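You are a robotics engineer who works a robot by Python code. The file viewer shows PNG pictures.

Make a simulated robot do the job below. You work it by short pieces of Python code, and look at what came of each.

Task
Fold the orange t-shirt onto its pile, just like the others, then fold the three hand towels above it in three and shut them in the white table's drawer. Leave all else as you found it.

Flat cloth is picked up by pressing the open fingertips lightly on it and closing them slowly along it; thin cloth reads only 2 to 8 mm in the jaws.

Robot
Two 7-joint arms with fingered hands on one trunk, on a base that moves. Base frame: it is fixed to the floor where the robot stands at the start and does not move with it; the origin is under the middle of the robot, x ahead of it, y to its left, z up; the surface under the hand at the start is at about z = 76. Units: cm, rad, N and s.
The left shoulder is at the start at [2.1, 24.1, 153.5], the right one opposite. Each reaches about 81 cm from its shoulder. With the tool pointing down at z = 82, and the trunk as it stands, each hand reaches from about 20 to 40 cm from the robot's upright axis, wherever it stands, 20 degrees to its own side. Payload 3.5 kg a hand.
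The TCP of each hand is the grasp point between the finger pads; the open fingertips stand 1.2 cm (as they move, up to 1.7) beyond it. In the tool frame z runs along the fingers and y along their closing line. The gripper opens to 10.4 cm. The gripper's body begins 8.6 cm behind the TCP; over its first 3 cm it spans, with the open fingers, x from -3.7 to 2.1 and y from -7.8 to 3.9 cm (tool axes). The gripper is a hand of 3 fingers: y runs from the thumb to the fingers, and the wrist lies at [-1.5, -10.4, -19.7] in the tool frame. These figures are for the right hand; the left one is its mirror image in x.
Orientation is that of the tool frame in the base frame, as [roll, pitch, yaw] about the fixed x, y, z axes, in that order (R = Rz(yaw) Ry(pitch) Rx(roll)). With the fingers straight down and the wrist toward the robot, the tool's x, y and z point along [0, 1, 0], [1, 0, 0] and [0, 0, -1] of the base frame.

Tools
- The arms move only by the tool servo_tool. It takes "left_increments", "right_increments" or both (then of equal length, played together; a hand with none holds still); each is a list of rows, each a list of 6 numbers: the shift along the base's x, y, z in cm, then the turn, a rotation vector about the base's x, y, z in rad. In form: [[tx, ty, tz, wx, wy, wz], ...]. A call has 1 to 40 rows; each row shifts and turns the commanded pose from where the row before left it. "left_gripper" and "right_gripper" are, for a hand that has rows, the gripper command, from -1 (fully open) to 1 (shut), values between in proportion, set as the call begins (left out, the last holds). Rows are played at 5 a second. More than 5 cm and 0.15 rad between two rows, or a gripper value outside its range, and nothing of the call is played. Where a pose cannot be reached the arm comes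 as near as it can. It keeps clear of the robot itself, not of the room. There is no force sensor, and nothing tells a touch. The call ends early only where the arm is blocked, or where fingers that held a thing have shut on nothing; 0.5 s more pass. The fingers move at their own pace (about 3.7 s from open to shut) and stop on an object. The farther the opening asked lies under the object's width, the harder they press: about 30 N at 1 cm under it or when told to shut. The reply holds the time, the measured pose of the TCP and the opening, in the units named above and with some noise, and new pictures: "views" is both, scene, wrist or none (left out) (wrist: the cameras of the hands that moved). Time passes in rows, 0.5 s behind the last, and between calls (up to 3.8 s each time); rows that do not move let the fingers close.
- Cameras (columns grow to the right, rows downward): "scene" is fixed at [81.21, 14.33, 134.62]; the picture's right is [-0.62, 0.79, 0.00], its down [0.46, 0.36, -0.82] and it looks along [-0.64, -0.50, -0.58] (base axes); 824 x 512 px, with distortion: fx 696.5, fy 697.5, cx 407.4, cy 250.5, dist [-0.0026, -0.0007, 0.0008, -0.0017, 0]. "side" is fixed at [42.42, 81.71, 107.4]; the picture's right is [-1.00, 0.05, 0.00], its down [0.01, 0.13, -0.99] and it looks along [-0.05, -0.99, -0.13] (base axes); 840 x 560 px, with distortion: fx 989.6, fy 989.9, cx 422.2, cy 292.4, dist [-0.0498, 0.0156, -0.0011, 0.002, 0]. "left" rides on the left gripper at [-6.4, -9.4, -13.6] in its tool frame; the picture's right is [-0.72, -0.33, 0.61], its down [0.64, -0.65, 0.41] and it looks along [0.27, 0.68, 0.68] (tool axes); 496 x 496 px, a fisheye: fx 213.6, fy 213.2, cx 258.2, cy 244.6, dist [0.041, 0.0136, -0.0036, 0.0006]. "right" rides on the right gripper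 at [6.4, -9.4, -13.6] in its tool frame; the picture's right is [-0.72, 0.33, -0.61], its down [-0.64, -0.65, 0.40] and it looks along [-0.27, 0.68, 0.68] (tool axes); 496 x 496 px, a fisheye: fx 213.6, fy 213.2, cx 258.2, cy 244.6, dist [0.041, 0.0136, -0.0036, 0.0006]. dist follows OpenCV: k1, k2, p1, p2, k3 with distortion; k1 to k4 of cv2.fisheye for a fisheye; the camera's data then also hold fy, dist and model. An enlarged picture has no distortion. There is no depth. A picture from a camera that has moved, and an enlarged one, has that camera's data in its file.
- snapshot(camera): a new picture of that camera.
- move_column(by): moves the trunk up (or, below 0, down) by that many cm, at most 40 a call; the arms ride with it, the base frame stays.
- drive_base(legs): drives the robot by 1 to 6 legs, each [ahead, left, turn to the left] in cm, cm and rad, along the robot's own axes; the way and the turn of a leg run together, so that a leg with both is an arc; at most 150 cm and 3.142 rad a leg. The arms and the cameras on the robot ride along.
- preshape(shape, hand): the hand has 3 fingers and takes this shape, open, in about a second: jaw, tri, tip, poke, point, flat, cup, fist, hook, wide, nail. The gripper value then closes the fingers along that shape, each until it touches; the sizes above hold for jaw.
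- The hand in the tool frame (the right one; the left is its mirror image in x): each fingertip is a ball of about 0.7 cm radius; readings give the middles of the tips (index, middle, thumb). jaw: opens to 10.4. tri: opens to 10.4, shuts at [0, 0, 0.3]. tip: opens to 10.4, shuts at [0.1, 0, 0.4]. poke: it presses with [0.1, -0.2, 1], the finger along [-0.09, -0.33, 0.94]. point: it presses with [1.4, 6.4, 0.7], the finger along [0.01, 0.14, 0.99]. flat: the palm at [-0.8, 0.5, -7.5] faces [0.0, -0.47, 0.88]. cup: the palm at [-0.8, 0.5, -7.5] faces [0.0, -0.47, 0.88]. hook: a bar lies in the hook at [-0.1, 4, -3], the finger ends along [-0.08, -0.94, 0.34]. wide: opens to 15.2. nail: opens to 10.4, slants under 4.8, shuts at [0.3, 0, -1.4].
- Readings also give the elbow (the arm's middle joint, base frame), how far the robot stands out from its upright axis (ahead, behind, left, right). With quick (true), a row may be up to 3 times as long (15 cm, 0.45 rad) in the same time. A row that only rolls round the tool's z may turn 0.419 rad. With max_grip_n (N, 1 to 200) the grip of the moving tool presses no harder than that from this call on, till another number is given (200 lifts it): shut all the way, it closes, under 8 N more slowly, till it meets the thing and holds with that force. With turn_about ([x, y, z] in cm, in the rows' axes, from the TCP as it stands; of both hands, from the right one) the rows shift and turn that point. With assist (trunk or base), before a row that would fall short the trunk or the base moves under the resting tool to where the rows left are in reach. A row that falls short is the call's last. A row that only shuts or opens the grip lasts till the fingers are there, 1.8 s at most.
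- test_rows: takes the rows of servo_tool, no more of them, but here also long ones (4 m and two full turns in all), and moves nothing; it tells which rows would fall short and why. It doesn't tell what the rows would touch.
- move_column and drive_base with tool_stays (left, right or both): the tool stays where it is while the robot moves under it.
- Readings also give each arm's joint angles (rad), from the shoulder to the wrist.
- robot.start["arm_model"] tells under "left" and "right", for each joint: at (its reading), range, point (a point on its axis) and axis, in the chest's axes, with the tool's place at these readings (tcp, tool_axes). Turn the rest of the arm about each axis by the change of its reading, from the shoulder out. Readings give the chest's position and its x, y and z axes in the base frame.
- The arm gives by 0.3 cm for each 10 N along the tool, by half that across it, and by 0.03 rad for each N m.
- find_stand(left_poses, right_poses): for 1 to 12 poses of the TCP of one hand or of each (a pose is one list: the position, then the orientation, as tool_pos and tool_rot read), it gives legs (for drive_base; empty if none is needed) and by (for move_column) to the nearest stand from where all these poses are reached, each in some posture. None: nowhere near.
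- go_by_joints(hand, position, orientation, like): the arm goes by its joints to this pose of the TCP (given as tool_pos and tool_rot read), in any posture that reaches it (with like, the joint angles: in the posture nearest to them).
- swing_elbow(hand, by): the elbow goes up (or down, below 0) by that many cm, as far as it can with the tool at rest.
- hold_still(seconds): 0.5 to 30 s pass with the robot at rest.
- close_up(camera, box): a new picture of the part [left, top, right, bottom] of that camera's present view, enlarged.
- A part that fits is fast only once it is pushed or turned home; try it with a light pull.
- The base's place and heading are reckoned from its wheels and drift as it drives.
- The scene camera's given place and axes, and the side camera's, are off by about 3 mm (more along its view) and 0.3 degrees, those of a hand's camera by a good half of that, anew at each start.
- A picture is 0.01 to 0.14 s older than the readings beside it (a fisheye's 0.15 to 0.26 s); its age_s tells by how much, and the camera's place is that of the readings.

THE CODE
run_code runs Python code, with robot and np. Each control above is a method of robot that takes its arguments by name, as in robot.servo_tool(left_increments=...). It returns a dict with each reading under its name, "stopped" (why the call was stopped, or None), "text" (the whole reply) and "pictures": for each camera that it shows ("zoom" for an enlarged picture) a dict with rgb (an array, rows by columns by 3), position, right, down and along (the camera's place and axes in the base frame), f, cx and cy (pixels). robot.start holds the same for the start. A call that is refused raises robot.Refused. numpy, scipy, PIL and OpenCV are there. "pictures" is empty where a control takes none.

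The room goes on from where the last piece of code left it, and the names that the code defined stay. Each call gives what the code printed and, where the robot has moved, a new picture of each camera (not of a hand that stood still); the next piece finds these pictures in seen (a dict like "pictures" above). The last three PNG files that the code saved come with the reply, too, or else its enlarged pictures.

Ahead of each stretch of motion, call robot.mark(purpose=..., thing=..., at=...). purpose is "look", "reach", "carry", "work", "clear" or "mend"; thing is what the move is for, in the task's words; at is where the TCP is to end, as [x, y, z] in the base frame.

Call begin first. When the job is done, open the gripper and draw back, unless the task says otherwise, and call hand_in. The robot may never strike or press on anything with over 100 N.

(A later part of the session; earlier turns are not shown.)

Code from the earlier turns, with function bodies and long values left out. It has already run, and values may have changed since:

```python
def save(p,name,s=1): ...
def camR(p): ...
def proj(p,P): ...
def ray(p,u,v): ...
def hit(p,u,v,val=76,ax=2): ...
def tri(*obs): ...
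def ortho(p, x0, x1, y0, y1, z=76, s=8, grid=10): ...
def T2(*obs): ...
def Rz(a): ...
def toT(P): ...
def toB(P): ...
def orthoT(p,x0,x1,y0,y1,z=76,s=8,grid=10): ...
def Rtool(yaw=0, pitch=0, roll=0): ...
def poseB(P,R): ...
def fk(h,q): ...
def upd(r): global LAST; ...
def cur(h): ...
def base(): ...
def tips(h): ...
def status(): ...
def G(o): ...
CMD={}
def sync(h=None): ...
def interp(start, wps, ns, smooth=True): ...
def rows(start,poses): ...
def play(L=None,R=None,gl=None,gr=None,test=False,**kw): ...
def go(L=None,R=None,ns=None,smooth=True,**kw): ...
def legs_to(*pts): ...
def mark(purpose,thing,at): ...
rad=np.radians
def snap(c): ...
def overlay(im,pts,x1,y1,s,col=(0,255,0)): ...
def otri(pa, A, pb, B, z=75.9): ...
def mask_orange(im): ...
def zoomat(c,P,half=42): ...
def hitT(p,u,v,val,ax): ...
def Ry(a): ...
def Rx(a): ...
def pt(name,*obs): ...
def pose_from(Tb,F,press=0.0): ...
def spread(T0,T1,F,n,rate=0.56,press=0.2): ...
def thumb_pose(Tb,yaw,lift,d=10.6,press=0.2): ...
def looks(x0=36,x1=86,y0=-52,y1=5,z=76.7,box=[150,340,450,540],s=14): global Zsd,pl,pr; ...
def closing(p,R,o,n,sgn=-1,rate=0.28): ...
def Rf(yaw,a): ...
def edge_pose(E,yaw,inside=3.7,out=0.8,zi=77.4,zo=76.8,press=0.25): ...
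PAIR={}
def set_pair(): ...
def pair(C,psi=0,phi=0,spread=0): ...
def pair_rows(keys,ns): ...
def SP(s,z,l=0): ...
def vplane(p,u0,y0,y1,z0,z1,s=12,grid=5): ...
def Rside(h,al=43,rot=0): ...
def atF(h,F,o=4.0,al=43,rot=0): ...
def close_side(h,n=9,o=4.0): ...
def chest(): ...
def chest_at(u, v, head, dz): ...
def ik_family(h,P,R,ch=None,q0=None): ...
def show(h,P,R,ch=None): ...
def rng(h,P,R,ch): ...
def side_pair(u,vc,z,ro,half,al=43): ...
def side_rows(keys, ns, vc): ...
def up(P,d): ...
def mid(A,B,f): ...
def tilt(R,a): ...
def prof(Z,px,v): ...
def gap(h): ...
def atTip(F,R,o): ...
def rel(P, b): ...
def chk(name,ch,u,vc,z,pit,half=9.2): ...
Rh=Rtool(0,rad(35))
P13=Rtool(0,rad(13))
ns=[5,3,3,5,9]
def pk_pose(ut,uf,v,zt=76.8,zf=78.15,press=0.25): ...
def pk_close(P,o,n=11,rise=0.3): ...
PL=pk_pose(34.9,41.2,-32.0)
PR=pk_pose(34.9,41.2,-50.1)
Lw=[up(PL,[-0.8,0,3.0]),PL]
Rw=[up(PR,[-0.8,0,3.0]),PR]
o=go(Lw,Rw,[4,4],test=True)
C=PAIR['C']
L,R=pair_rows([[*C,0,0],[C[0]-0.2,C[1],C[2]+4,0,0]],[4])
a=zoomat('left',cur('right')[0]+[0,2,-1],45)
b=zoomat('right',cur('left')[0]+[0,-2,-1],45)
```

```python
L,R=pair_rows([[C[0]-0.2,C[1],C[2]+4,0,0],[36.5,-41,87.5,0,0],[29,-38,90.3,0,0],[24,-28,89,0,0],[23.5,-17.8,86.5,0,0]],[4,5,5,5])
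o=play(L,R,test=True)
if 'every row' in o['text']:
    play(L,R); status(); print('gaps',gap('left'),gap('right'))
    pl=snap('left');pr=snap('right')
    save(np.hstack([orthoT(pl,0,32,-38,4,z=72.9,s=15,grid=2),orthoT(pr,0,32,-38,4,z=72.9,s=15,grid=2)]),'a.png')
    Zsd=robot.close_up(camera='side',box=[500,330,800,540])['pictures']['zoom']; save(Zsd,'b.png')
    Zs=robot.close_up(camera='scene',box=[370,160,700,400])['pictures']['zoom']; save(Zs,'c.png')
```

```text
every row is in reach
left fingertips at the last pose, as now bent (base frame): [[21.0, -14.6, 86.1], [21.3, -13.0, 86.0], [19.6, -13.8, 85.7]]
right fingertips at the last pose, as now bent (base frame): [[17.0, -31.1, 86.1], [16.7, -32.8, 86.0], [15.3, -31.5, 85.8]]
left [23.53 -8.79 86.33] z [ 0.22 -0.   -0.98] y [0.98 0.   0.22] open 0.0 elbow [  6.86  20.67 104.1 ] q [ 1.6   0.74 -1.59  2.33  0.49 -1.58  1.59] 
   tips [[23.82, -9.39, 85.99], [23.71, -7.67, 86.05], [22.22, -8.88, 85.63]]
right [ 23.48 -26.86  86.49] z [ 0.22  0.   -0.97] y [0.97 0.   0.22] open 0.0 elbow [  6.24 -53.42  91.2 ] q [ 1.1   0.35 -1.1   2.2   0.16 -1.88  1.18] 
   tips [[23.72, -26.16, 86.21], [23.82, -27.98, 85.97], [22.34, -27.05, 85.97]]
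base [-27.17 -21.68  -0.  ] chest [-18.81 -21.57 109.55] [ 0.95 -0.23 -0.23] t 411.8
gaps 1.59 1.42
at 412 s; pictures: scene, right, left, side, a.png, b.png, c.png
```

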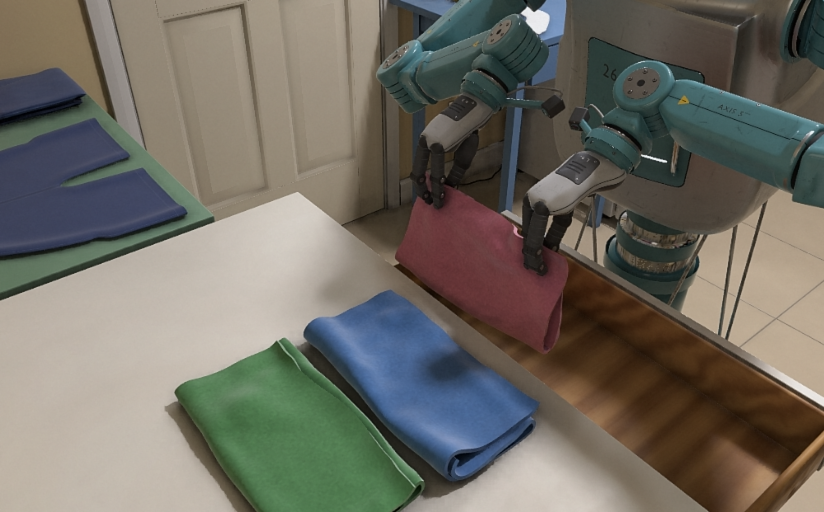

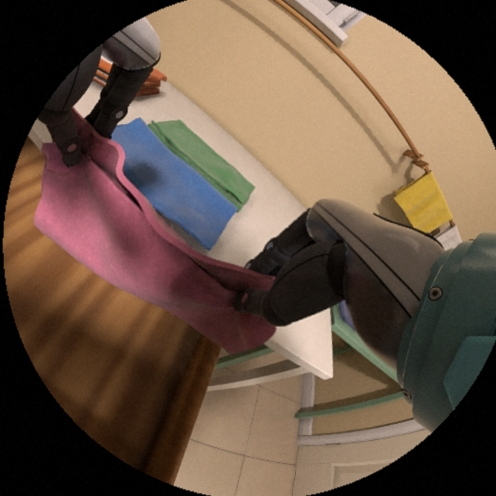

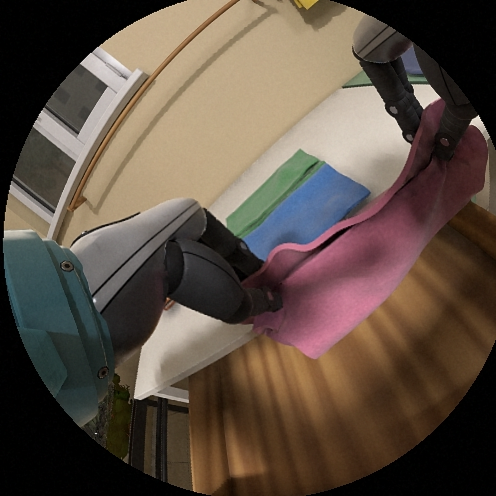

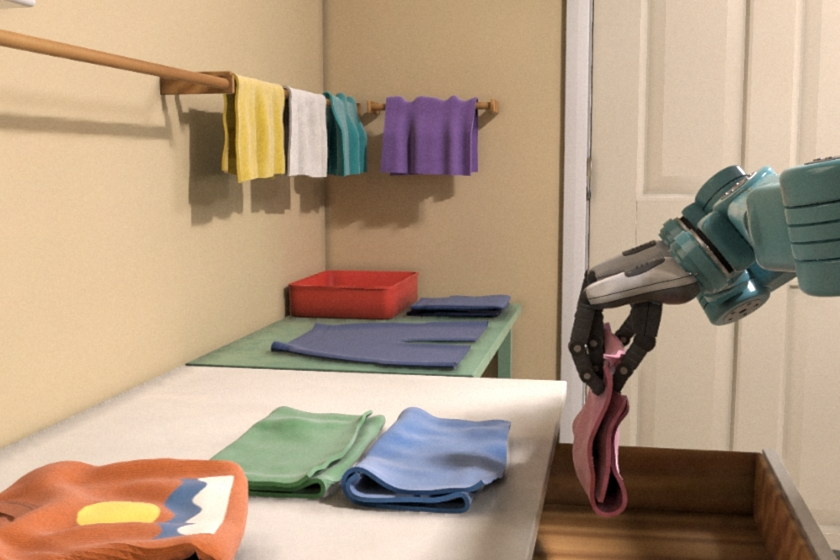

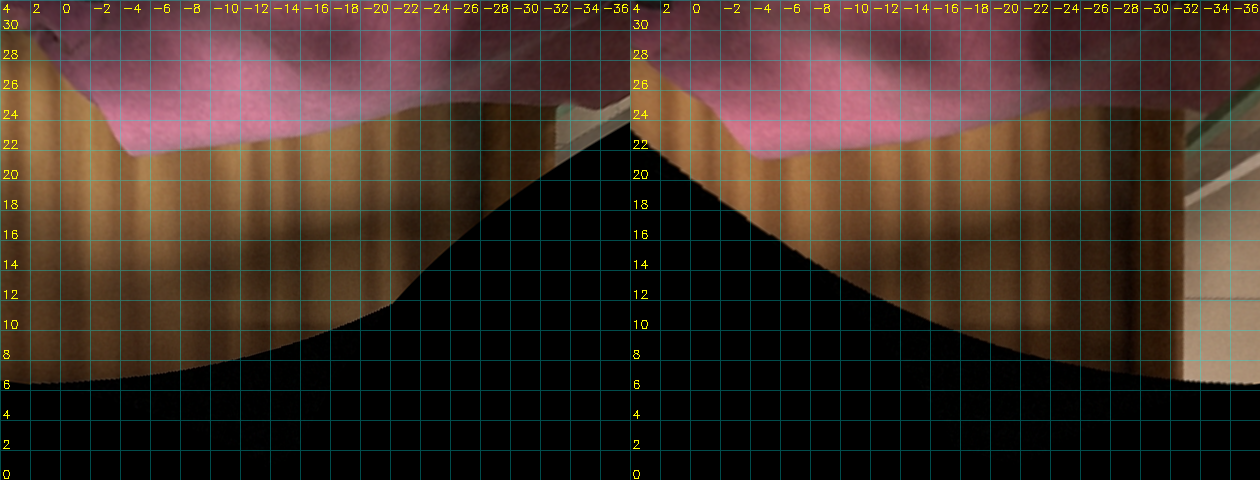

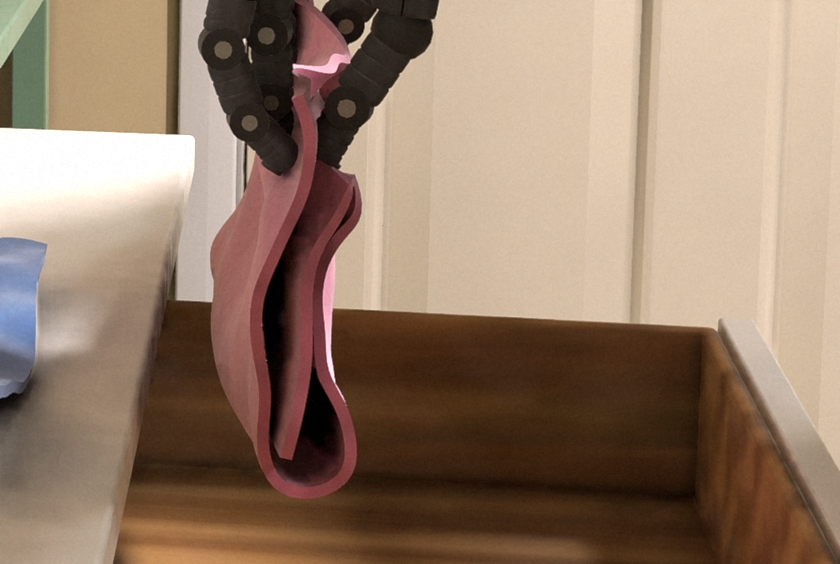

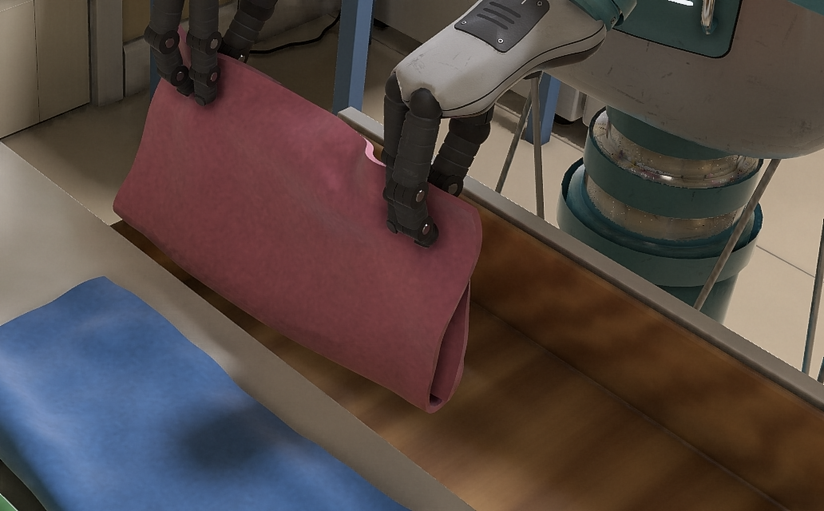

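```python
print('bottom L',hitT(Zsd,305,497,-4.6,1))
print('wall top',hitT(Zsd,400,311,-32.5,1),'floor at wall',hitT(Zsd,690,496,-32.1,1),hitT(Zsd,400,480,-32.1,1),'liner top',hitT(Zsd,703,330,-32.1,1))
a=zoomat('left',(24,-31,76),40); b=zoomat('right',(24,-31,76),50)
save(np.hstack([a['rgb'],b['rgb']]),'a.png')
print(hitT(Zs,114,208,75.6,2),hitT(Zs,432,412,75.4,2))
```

```text
bottom L [21.15 -4.6  73.79]
wall top [ 16.72 -32.5   73.06] floor at wall [  3.53 -32.1   65.14] [ 16.51 -32.1   65.06] liner top [  3.28 -32.1   72.99]
[ 26.47 -31.86  75.6 ] [24.17 -5.09 75.4 ]
at 412 s; pictures: a.png
```

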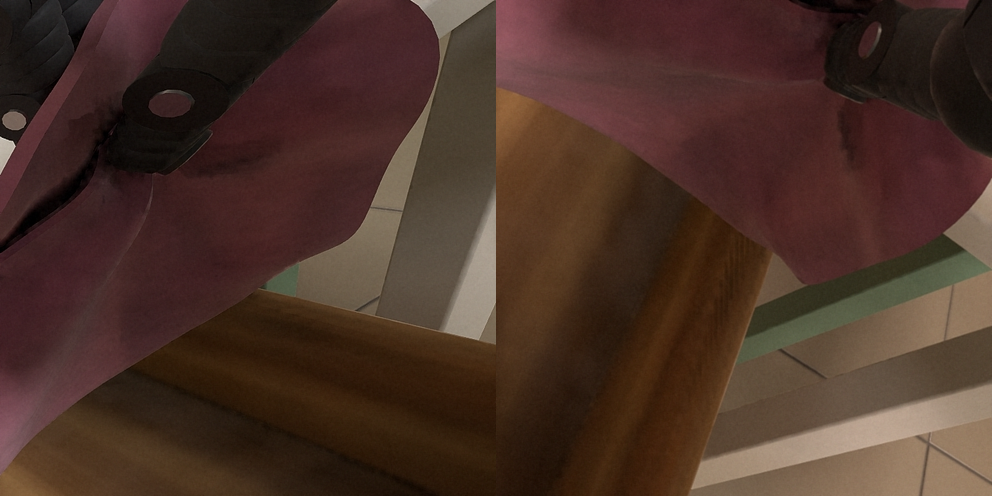

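```python
pt('R bottom',(a,350,240,1),(b,310,285,1))
L,R=pair_rows([[23.5,-17.8,86.5,0,0],[24.7,-16.7,81,0,-2],[24.6,-16.7,77.8,0,-3],[21.8,-16.7,76.2,0,-4],[17.8,-16.7,73,0,-7],[14.8,-16.7,69.5,0,-10],[13.6,-16.7,67.4,0,-12]],[3,3,3,3,3,3])
o=play(L,R,test=True)
if 'every row' in o['text']:
    mark('carry','pink hand towel',(13.6,-16.7,67.4))
    play(L[:12],R[:12]); status()
    Zsd=robot.close_up(camera='side',box=[500,360,800,560])['pictures']['zoom']; save(Zsd,'b.png')
```

```text
R bottom [ 22.41 -32.51  76.71] [0.05, 0.05]
every row is in reach
left fingertips at the last pose, as now bent (base frame): [[11.5, -11.3, 66.9], [11.8, -9.6, 67.0], [10.0, -10.4, 66.9]]
right fingertips at the last pose, as now bent (base frame): [[7.5, -27.7, 66.9], [7.2, -29.4, 66.8], [5.9, -28.1, 67.0]]
left [17.78 -7.68 72.84] z [ 0.1  -0.   -0.99] y [0.99 0.01 0.1 ] open 0.0 elbow [ 3.86 21.19 97.2 ] q [ 1.31  0.76 -1.76  2.27  0.19 -1.48  1.7 ] 
   tips [[18.04, -8.28, 72.47], [17.92, -6.56, 72.54], [16.4, -7.78, 72.29]]
right [ 17.72 -25.8   72.97] z [ 0.11 -0.   -0.99] y [ 0.99 -0.    0.11] open 0.0 elbow [  0.7  -54.34  86.  ] q [ 0.86  0.38 -1.3   2.11 -0.02 -1.71  1.32] 
   tips [[17.93, -25.1, 72.66], [17.9, -26.97, 72.61], [16.52, -25.98, 72.59]]
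base [-27.17 -21.67  -0.  ] chest [-18.82 -21.57 109.55] [ 0.95 -0.23 -0.23] t 415.0
at 415 s; pictures: scene, right, left, side, b.png
```

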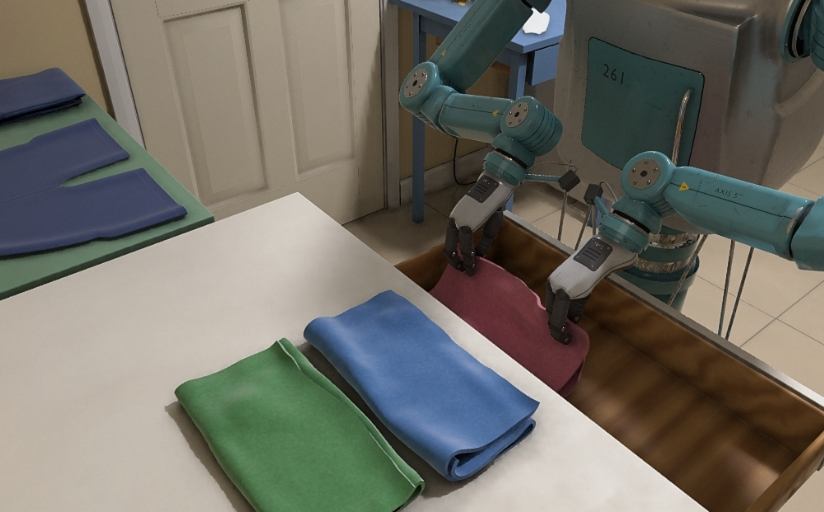

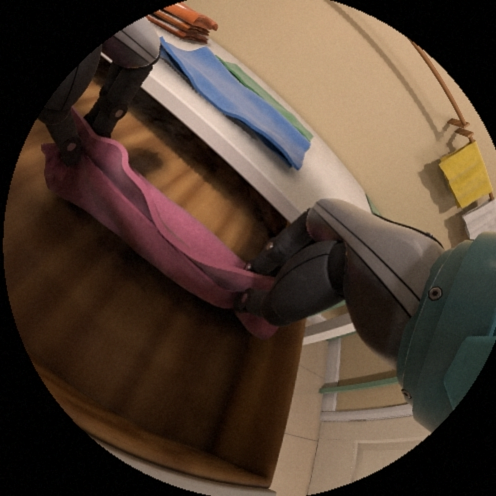

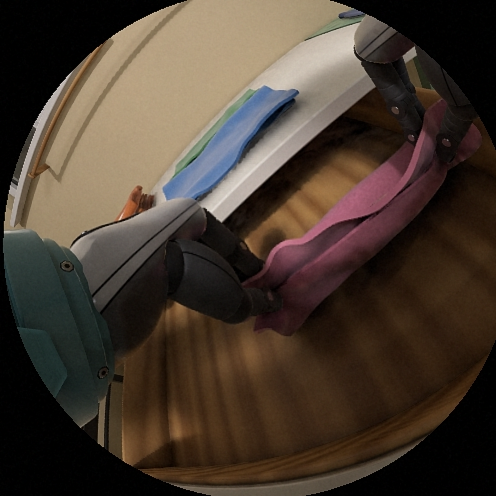

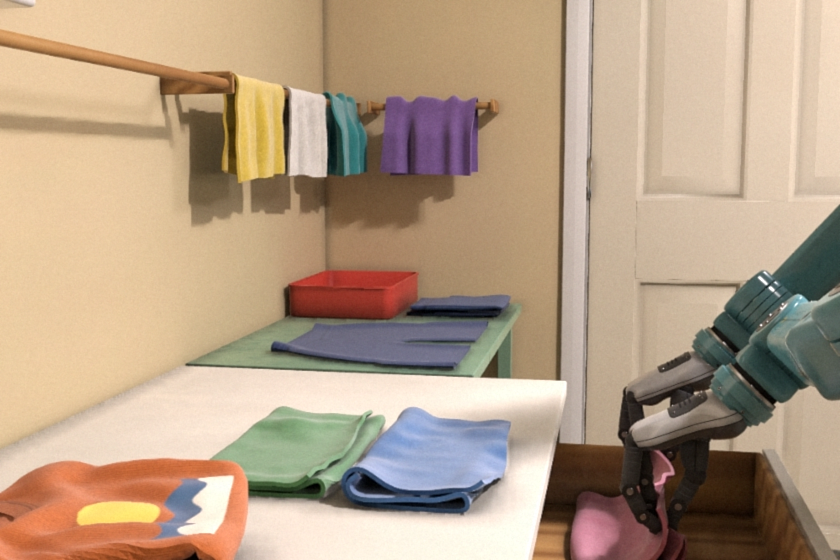

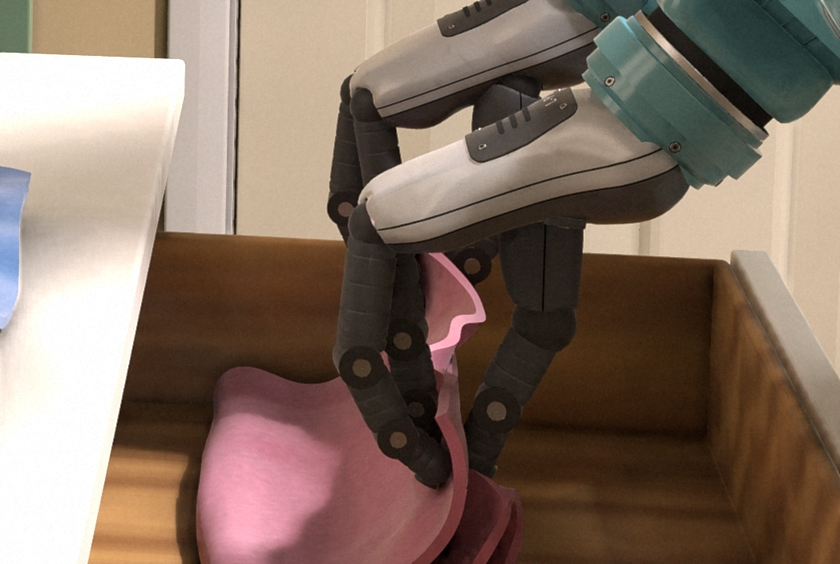

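```python
print(hitT(Zsd,214,400,-31,1),hitT(Zsd,199,520,-15,1))
L2,R2=pair_rows([[17.8,-16.7,73,0,-7],[15.2,-16.7,69.8,0,-8],[14.2,-16.7,67.5,0,-8]],[3,3])
play(L2,R2); status()
pl=snap('left');pr=snap('right')
save(np.hstack([orthoT(pl,0,32,-38,4,z=66.8,s=15,grid=2),orthoT(pr,0,32,-38,4,z=66.8,s=15,grid=2)]),'a.png')
Zs=robot.close_up(camera='scene',box=[380,200,700,440])['pictures']['zoom']; save(Zs,'c.png')
```

```text
[ 24.68 -31.    65.8 ] [ 24.83 -15.    66.42]
left [14.17 -7.67 67.41] z [ 0.09  0.   -1.  ] y [1.   0.01 0.09] open 0.0 elbow [ 2.47 20.54 94.1 ] q [ 1.18  0.73 -1.85  2.23  0.02 -1.48  1.78] 
   tips [[14.42, -8.27, 67.03], [14.3, -6.55, 67.11], [12.78, -7.77, 66.89]]
right [ 14.18 -25.8   67.55] z [ 0.09  0.   -1.  ] y [ 1.   -0.    0.09] open 0.0 elbow [ -2.04 -54.89  84.2 ] q [ 0.76  0.41 -1.4   2.06 -0.14 -1.63  1.4 ] 
   tips [[14.3, -25.21, 67.17], [14.35, -26.97, 67.18], [12.81, -25.85, 67.09]]
base [-27.16 -21.68  -0.  ] chest [-18.77 -21.58 109.44] [ 0.95 -0.23 -0.23] t 416.7
at 417 s; pictures: scene, right, left, side, a.png, c.png
```

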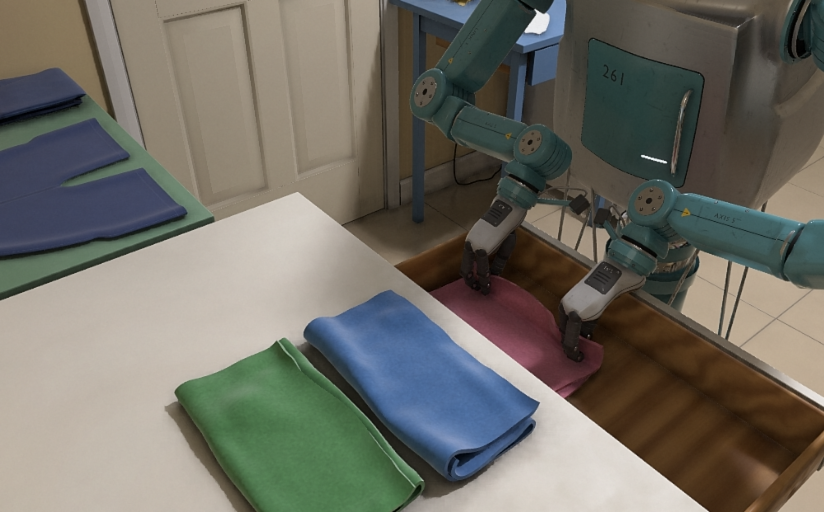

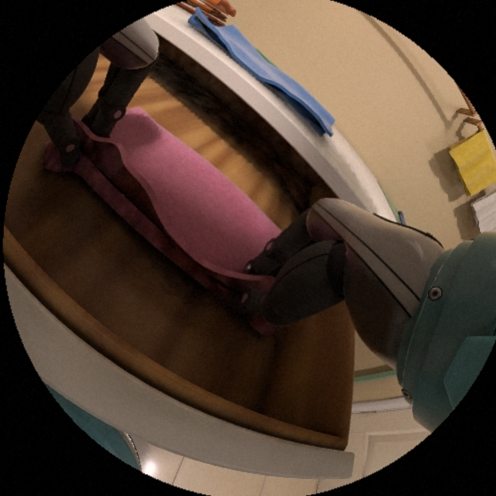

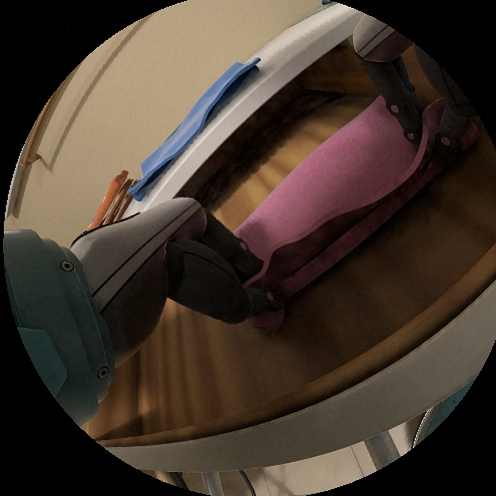

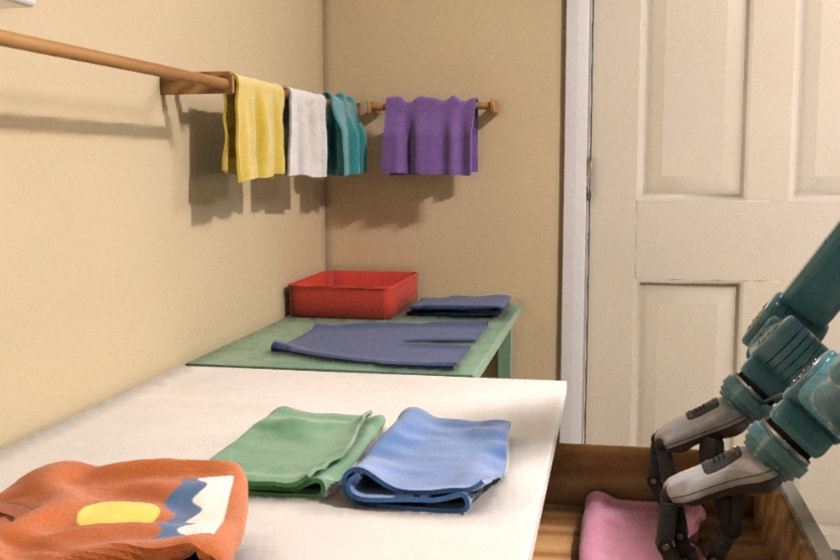

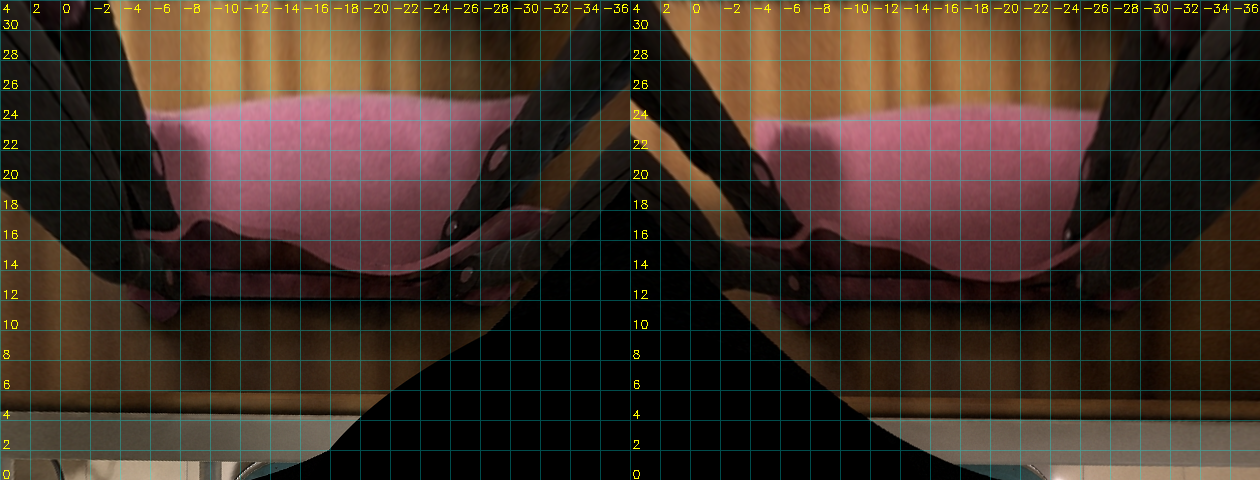

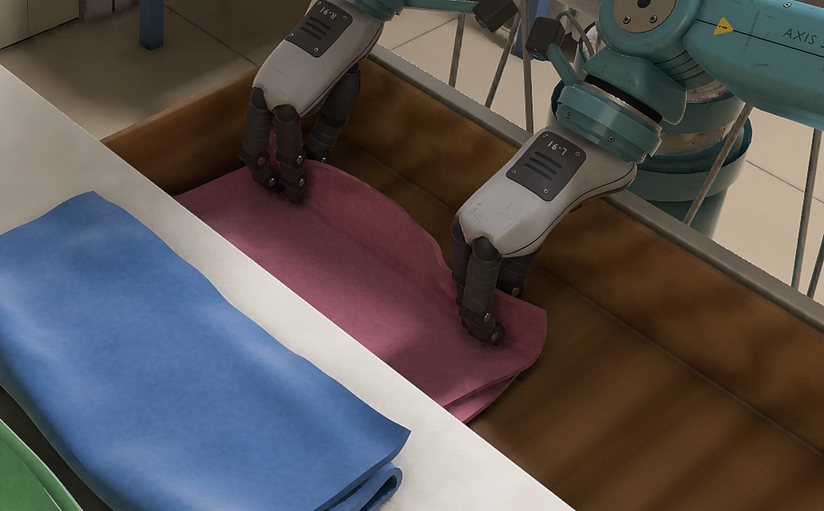

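```python
mark('clear','pink hand towel',(16,-16.7,82))
L,R=pair_rows([[14.2,-16.7,67.5,0,-8],[14.0,-16.7,67.75,0,-8],[13.4,-16.7,68.0,0,-8],[12.6,-16.7,70.5,0,-8],[13.5,-16.7,76,0,-5],[18,-16.7,83,0,0]],[4,4,3,3,3])
o=play(L,R,test=True)
if 'every row' in o['text']:
    play(L,R,gl=G(5),gr=G(5)); status()
    pl=snap('left');pr=snap('right')
    save(np.hstack([orthoT(pl,0,32,-38,4,z=67,s=15,grid=2),orthoT(pr,0,32,-38,4,z=67,s=15,grid=2)]),'a.png')
    Zs=robot.close_up(camera='scene',box=[380,200,700,440])['pictures']['zoom']; save(Zs,'c.png')
```

```text
every row is in reach
left fingertips at the last pose, as now bent (base frame): [[15.8, -12.3, 82.6], [16.1, -10.6, 82.6], [14.4, -11.5, 82.2]]
right fingertips at the last pose, as now bent (base frame): [[11.7, -28.8, 82.6], [11.4, -30.5, 82.6], [10.1, -29.1, 82.3]]
left [18.   -7.7  82.88] z [ 0.22  0.   -0.98] y [0.98 0.   0.22] open 5.15 elbow [  4.98  21.66 100.5 ] q [ 1.44  0.78 -1.63  2.5   0.3  -1.7   1.66] 
   tips [[21.21, -8.26, 83.16], [21.14, -6.58, 83.24], [14.84, -7.73, 81.88]]
right [ 17.91 -25.88  82.96] z [ 0.22 -0.   -0.98] y [ 0.98 -0.    0.22] open 4.97 elbow [  3.58 -52.62  87.9 ] q [ 0.97  0.32 -1.21  2.31 -0.02 -1.96  1.23] 
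   tips [[21.18, -25.19, 83.37], [21.1, -27.02, 83.34], [14.75, -25.86, 81.97]]
base [-27.17 -21.67  -0.  ] chest [-18.79 -21.57 109.5 ] [ 0.95 -0.23 -0.23] t 421.8
at 422 s; pictures: scene, right, left, side, a.png, c.png
```

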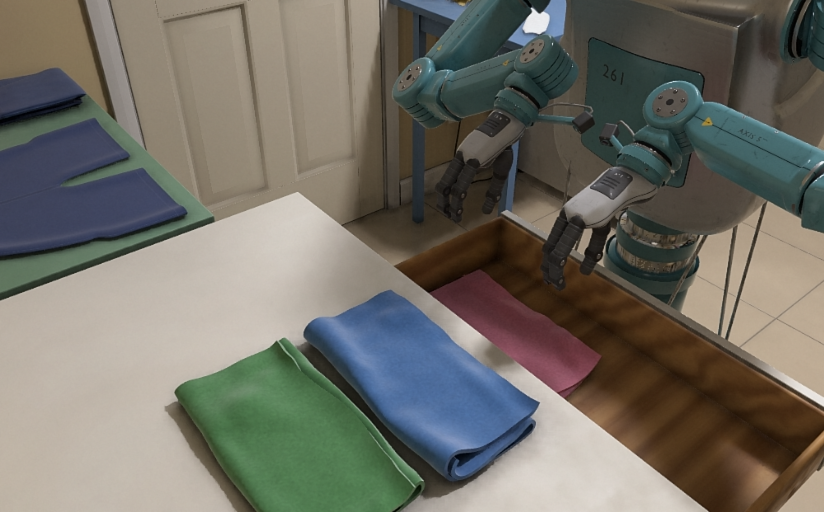

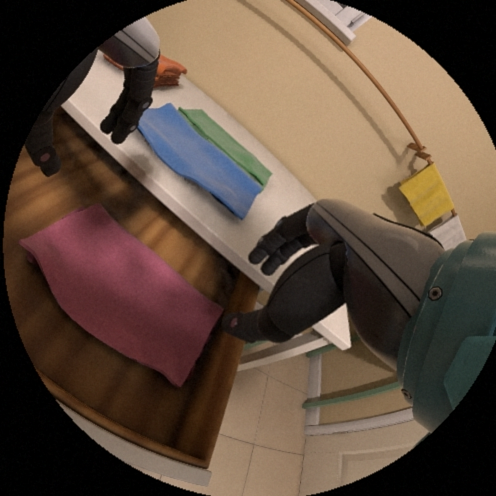

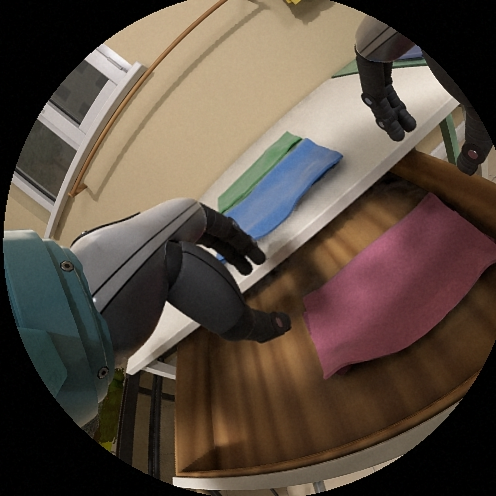

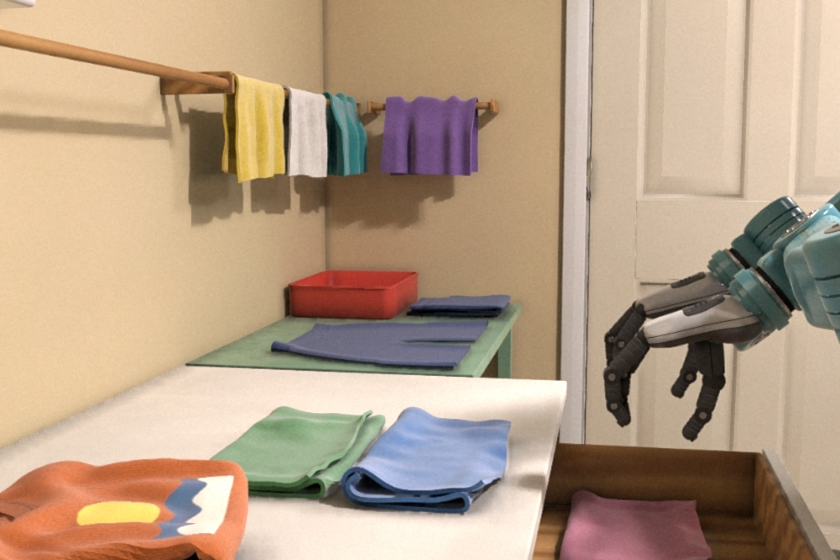

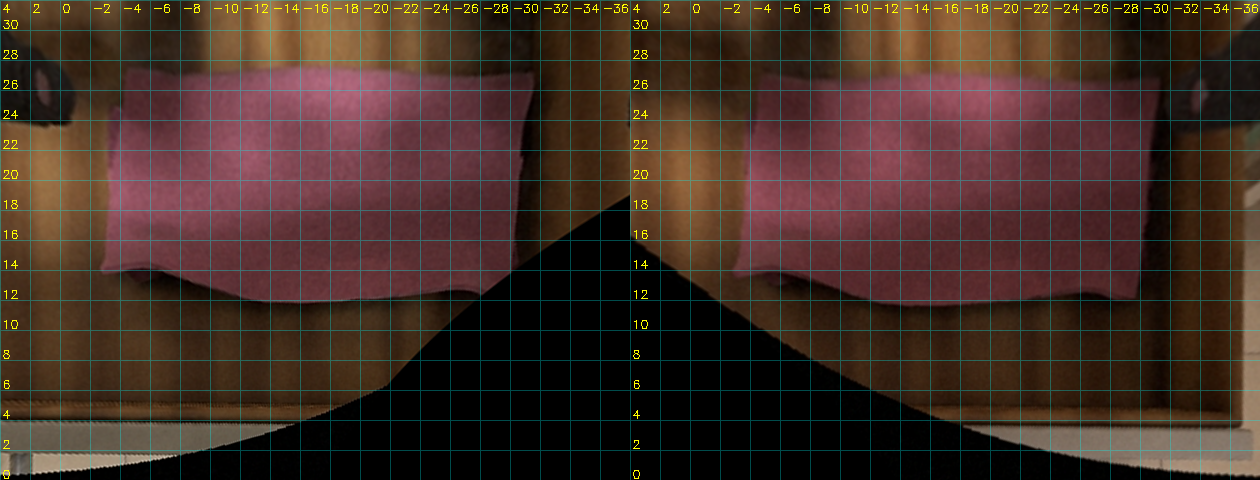

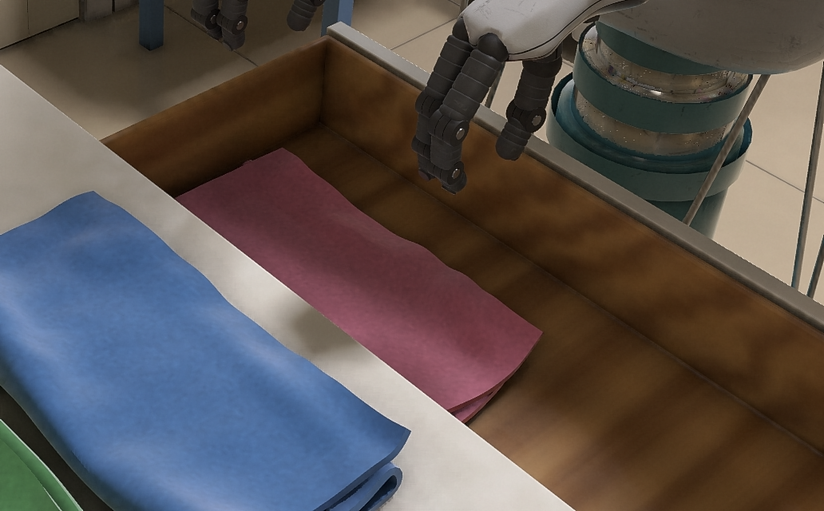

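```python
mark('reach','blue hand towel',(36,-10,78))
upd(robot.drive_base(legs=legs_to((-22.8,-5.5,0)))); sync(); status()
pl=snap('left');pr=snap('right')
save(np.hstack([orthoT(pl,24,66,-30,10,z=78,s=15,grid=2),orthoT(pr,24,66,-30,10,z=78,s=15,grid=2)]),'a.png')
save(np.hstack([orthoT(pl,0,32,-12,28,z=73.2,s=15,grid=2),orthoT(pr,0,32,-12,28,z=73.2,s=15,grid=2)]),'b.png')
```

```text
left [22.32  8.29 82.83] z [ 0.22  0.   -0.98] y [0.98 0.   0.22] open 5.15 elbow [  9.28  37.6  100.4 ] q [ 1.44  0.78 -1.63  2.5   0.29 -1.7   1.66] 
   tips [[25.53, 7.74, 83.12], [25.45, 9.42, 83.2], [19.16, 8.25, 81.82]]
right [22.33 -9.9  82.94] z [ 0.22  0.   -0.98] y [0.98 0.   0.22] open 4.97 elbow [  8.   -36.75  87.8 ] q [ 0.97  0.32 -1.22  2.31 -0.02 -1.96  1.23] 
   tips [[25.6, -9.21, 83.36], [25.52, -11.04, 83.33], [19.18, -9.9, 81.95]]
base [-22.83  -5.69   0.  ] chest [-14.42  -5.66 109.5 ] [ 0.95 -0.23 -0.23] t 423.5
at 424 s; pictures: scene, right, left, side, a.png, b.png
```

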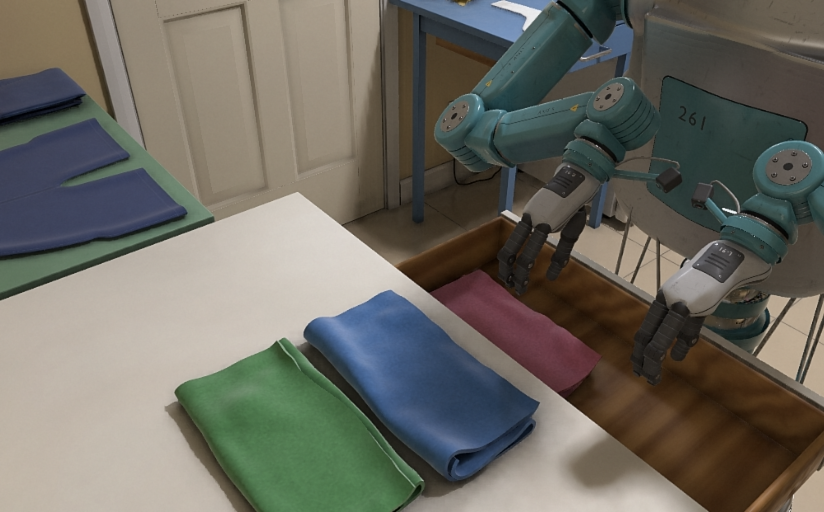

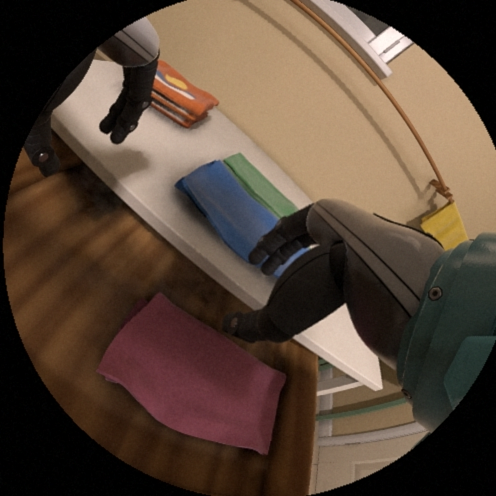

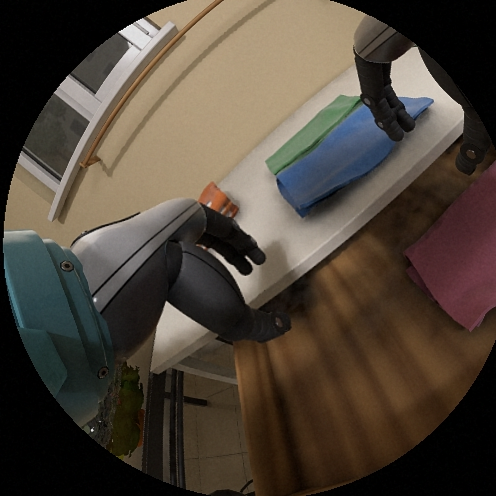

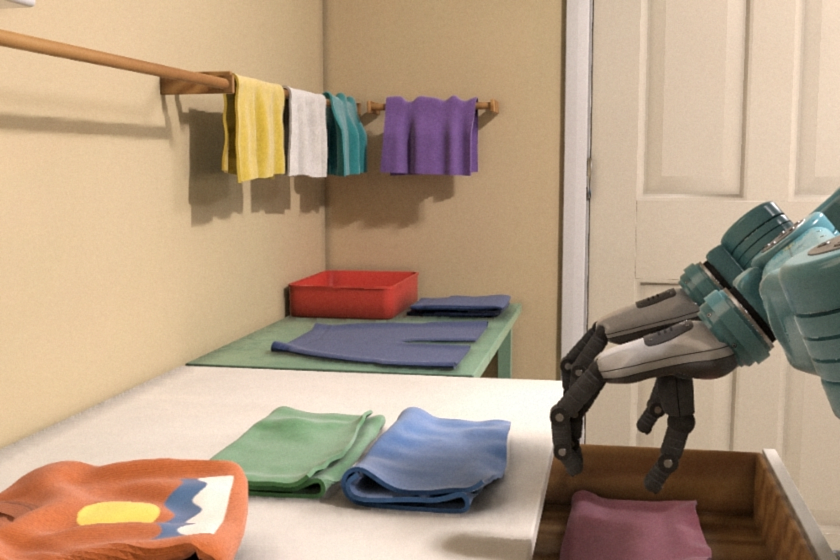

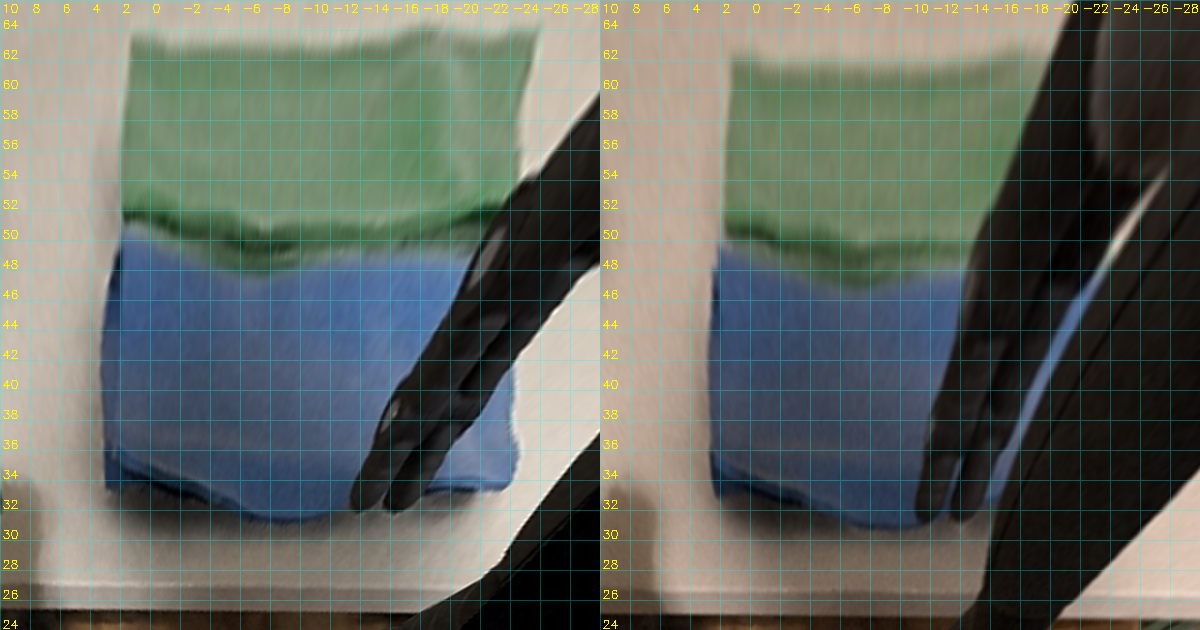

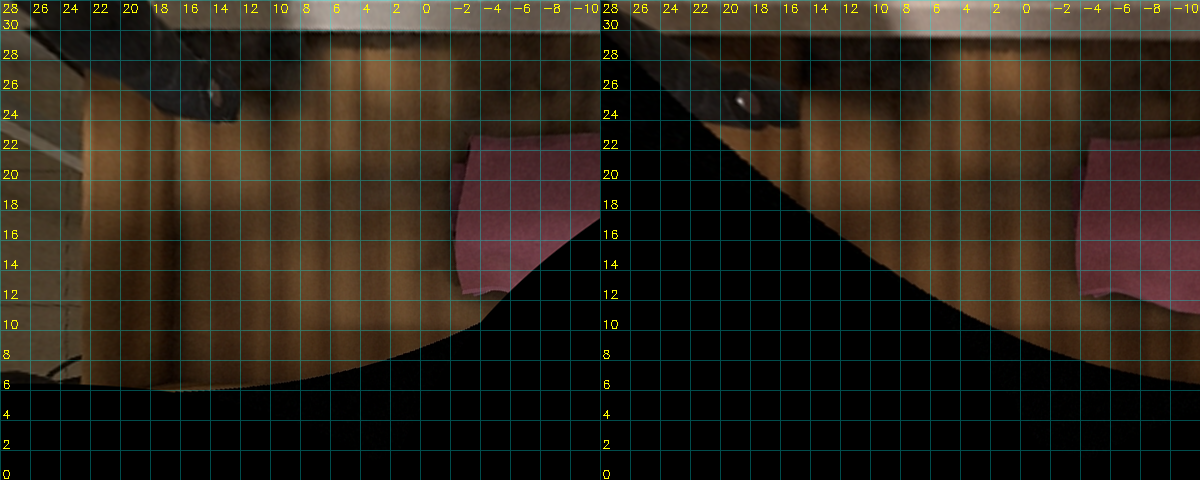

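```python
PL=pk_pose(30.6,38.3,-1.2); PR=pk_pose(30.7,38.4,-19.4)
Lw=[up(PL,[-4,2.5,4.6]),up(PL,[-0.6,0,2.8]),PL]; Rw=[up(PR,[-4,2.5,4.6]),up(PR,[-0.6,0,2.8]),PR]
o=go(Lw,Rw,[4,3,4],test=True)
if 'every row' in o['text']:
    go(Lw,Rw,[4,3,4],gl=G(6.35),gr=G(6.35)); status()
    Z1=robot.close_up(camera='side',box=[320,380,570,540])['pictures']['zoom']; save(Z1,'a.png')
    pl=snap('left');pr=snap('right')
    save(np.hstack([orthoT(pl,26,50,-28,8,z=78,s=16,grid=2),orthoT(pr,26,50,-28,8,z=78,s=16,grid=2)]),'b.png')
```

```text
every row is in reach
left fingertips at the last pose, as now bent (base frame): [[36.1, -10.6, 77.8], [36.5, -8.9, 77.9], [30.0, -8.5, 76.7]]
right fingertips at the last pose, as now bent (base frame): [[32.4, -27.1, 77.8], [31.8, -28.8, 77.9], [25.9, -26.2, 76.6]]
left [34.37 -1.22 77.96] z [ 0.18 -0.   -0.98] y [ 0.98 -0.    0.18] open 6.19 elbow [14.3 27.4 98.2] q [ 1.42  0.4  -1.58  1.82  0.36 -1.43  1.53] 
   tips [[38.32, -1.83, 78.26], [38.33, -0.12, 78.39], [30.54, -1.08, 77.01]]
right [ 34.45 -19.33  77.95] z [ 0.18  0.   -0.98] y [0.98 0.   0.18] open 6.17 elbow [  6.21 -44.27  90.2 ] q [ 0.96  0.58 -1.01  1.97  0.2  -1.41  1.06] 
   tips [[38.31, -18.71, 78.25], [38.26, -20.41, 78.32], [30.61, -19.5, 76.95]]
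base [-22.82  -5.63   0.  ] chest [-14.54  -5.63 109.56] [ 0.95 -0.23 -0.23] t 426.1
at 426 s; pictures: scene, right, left, side, a.png, b.png
```

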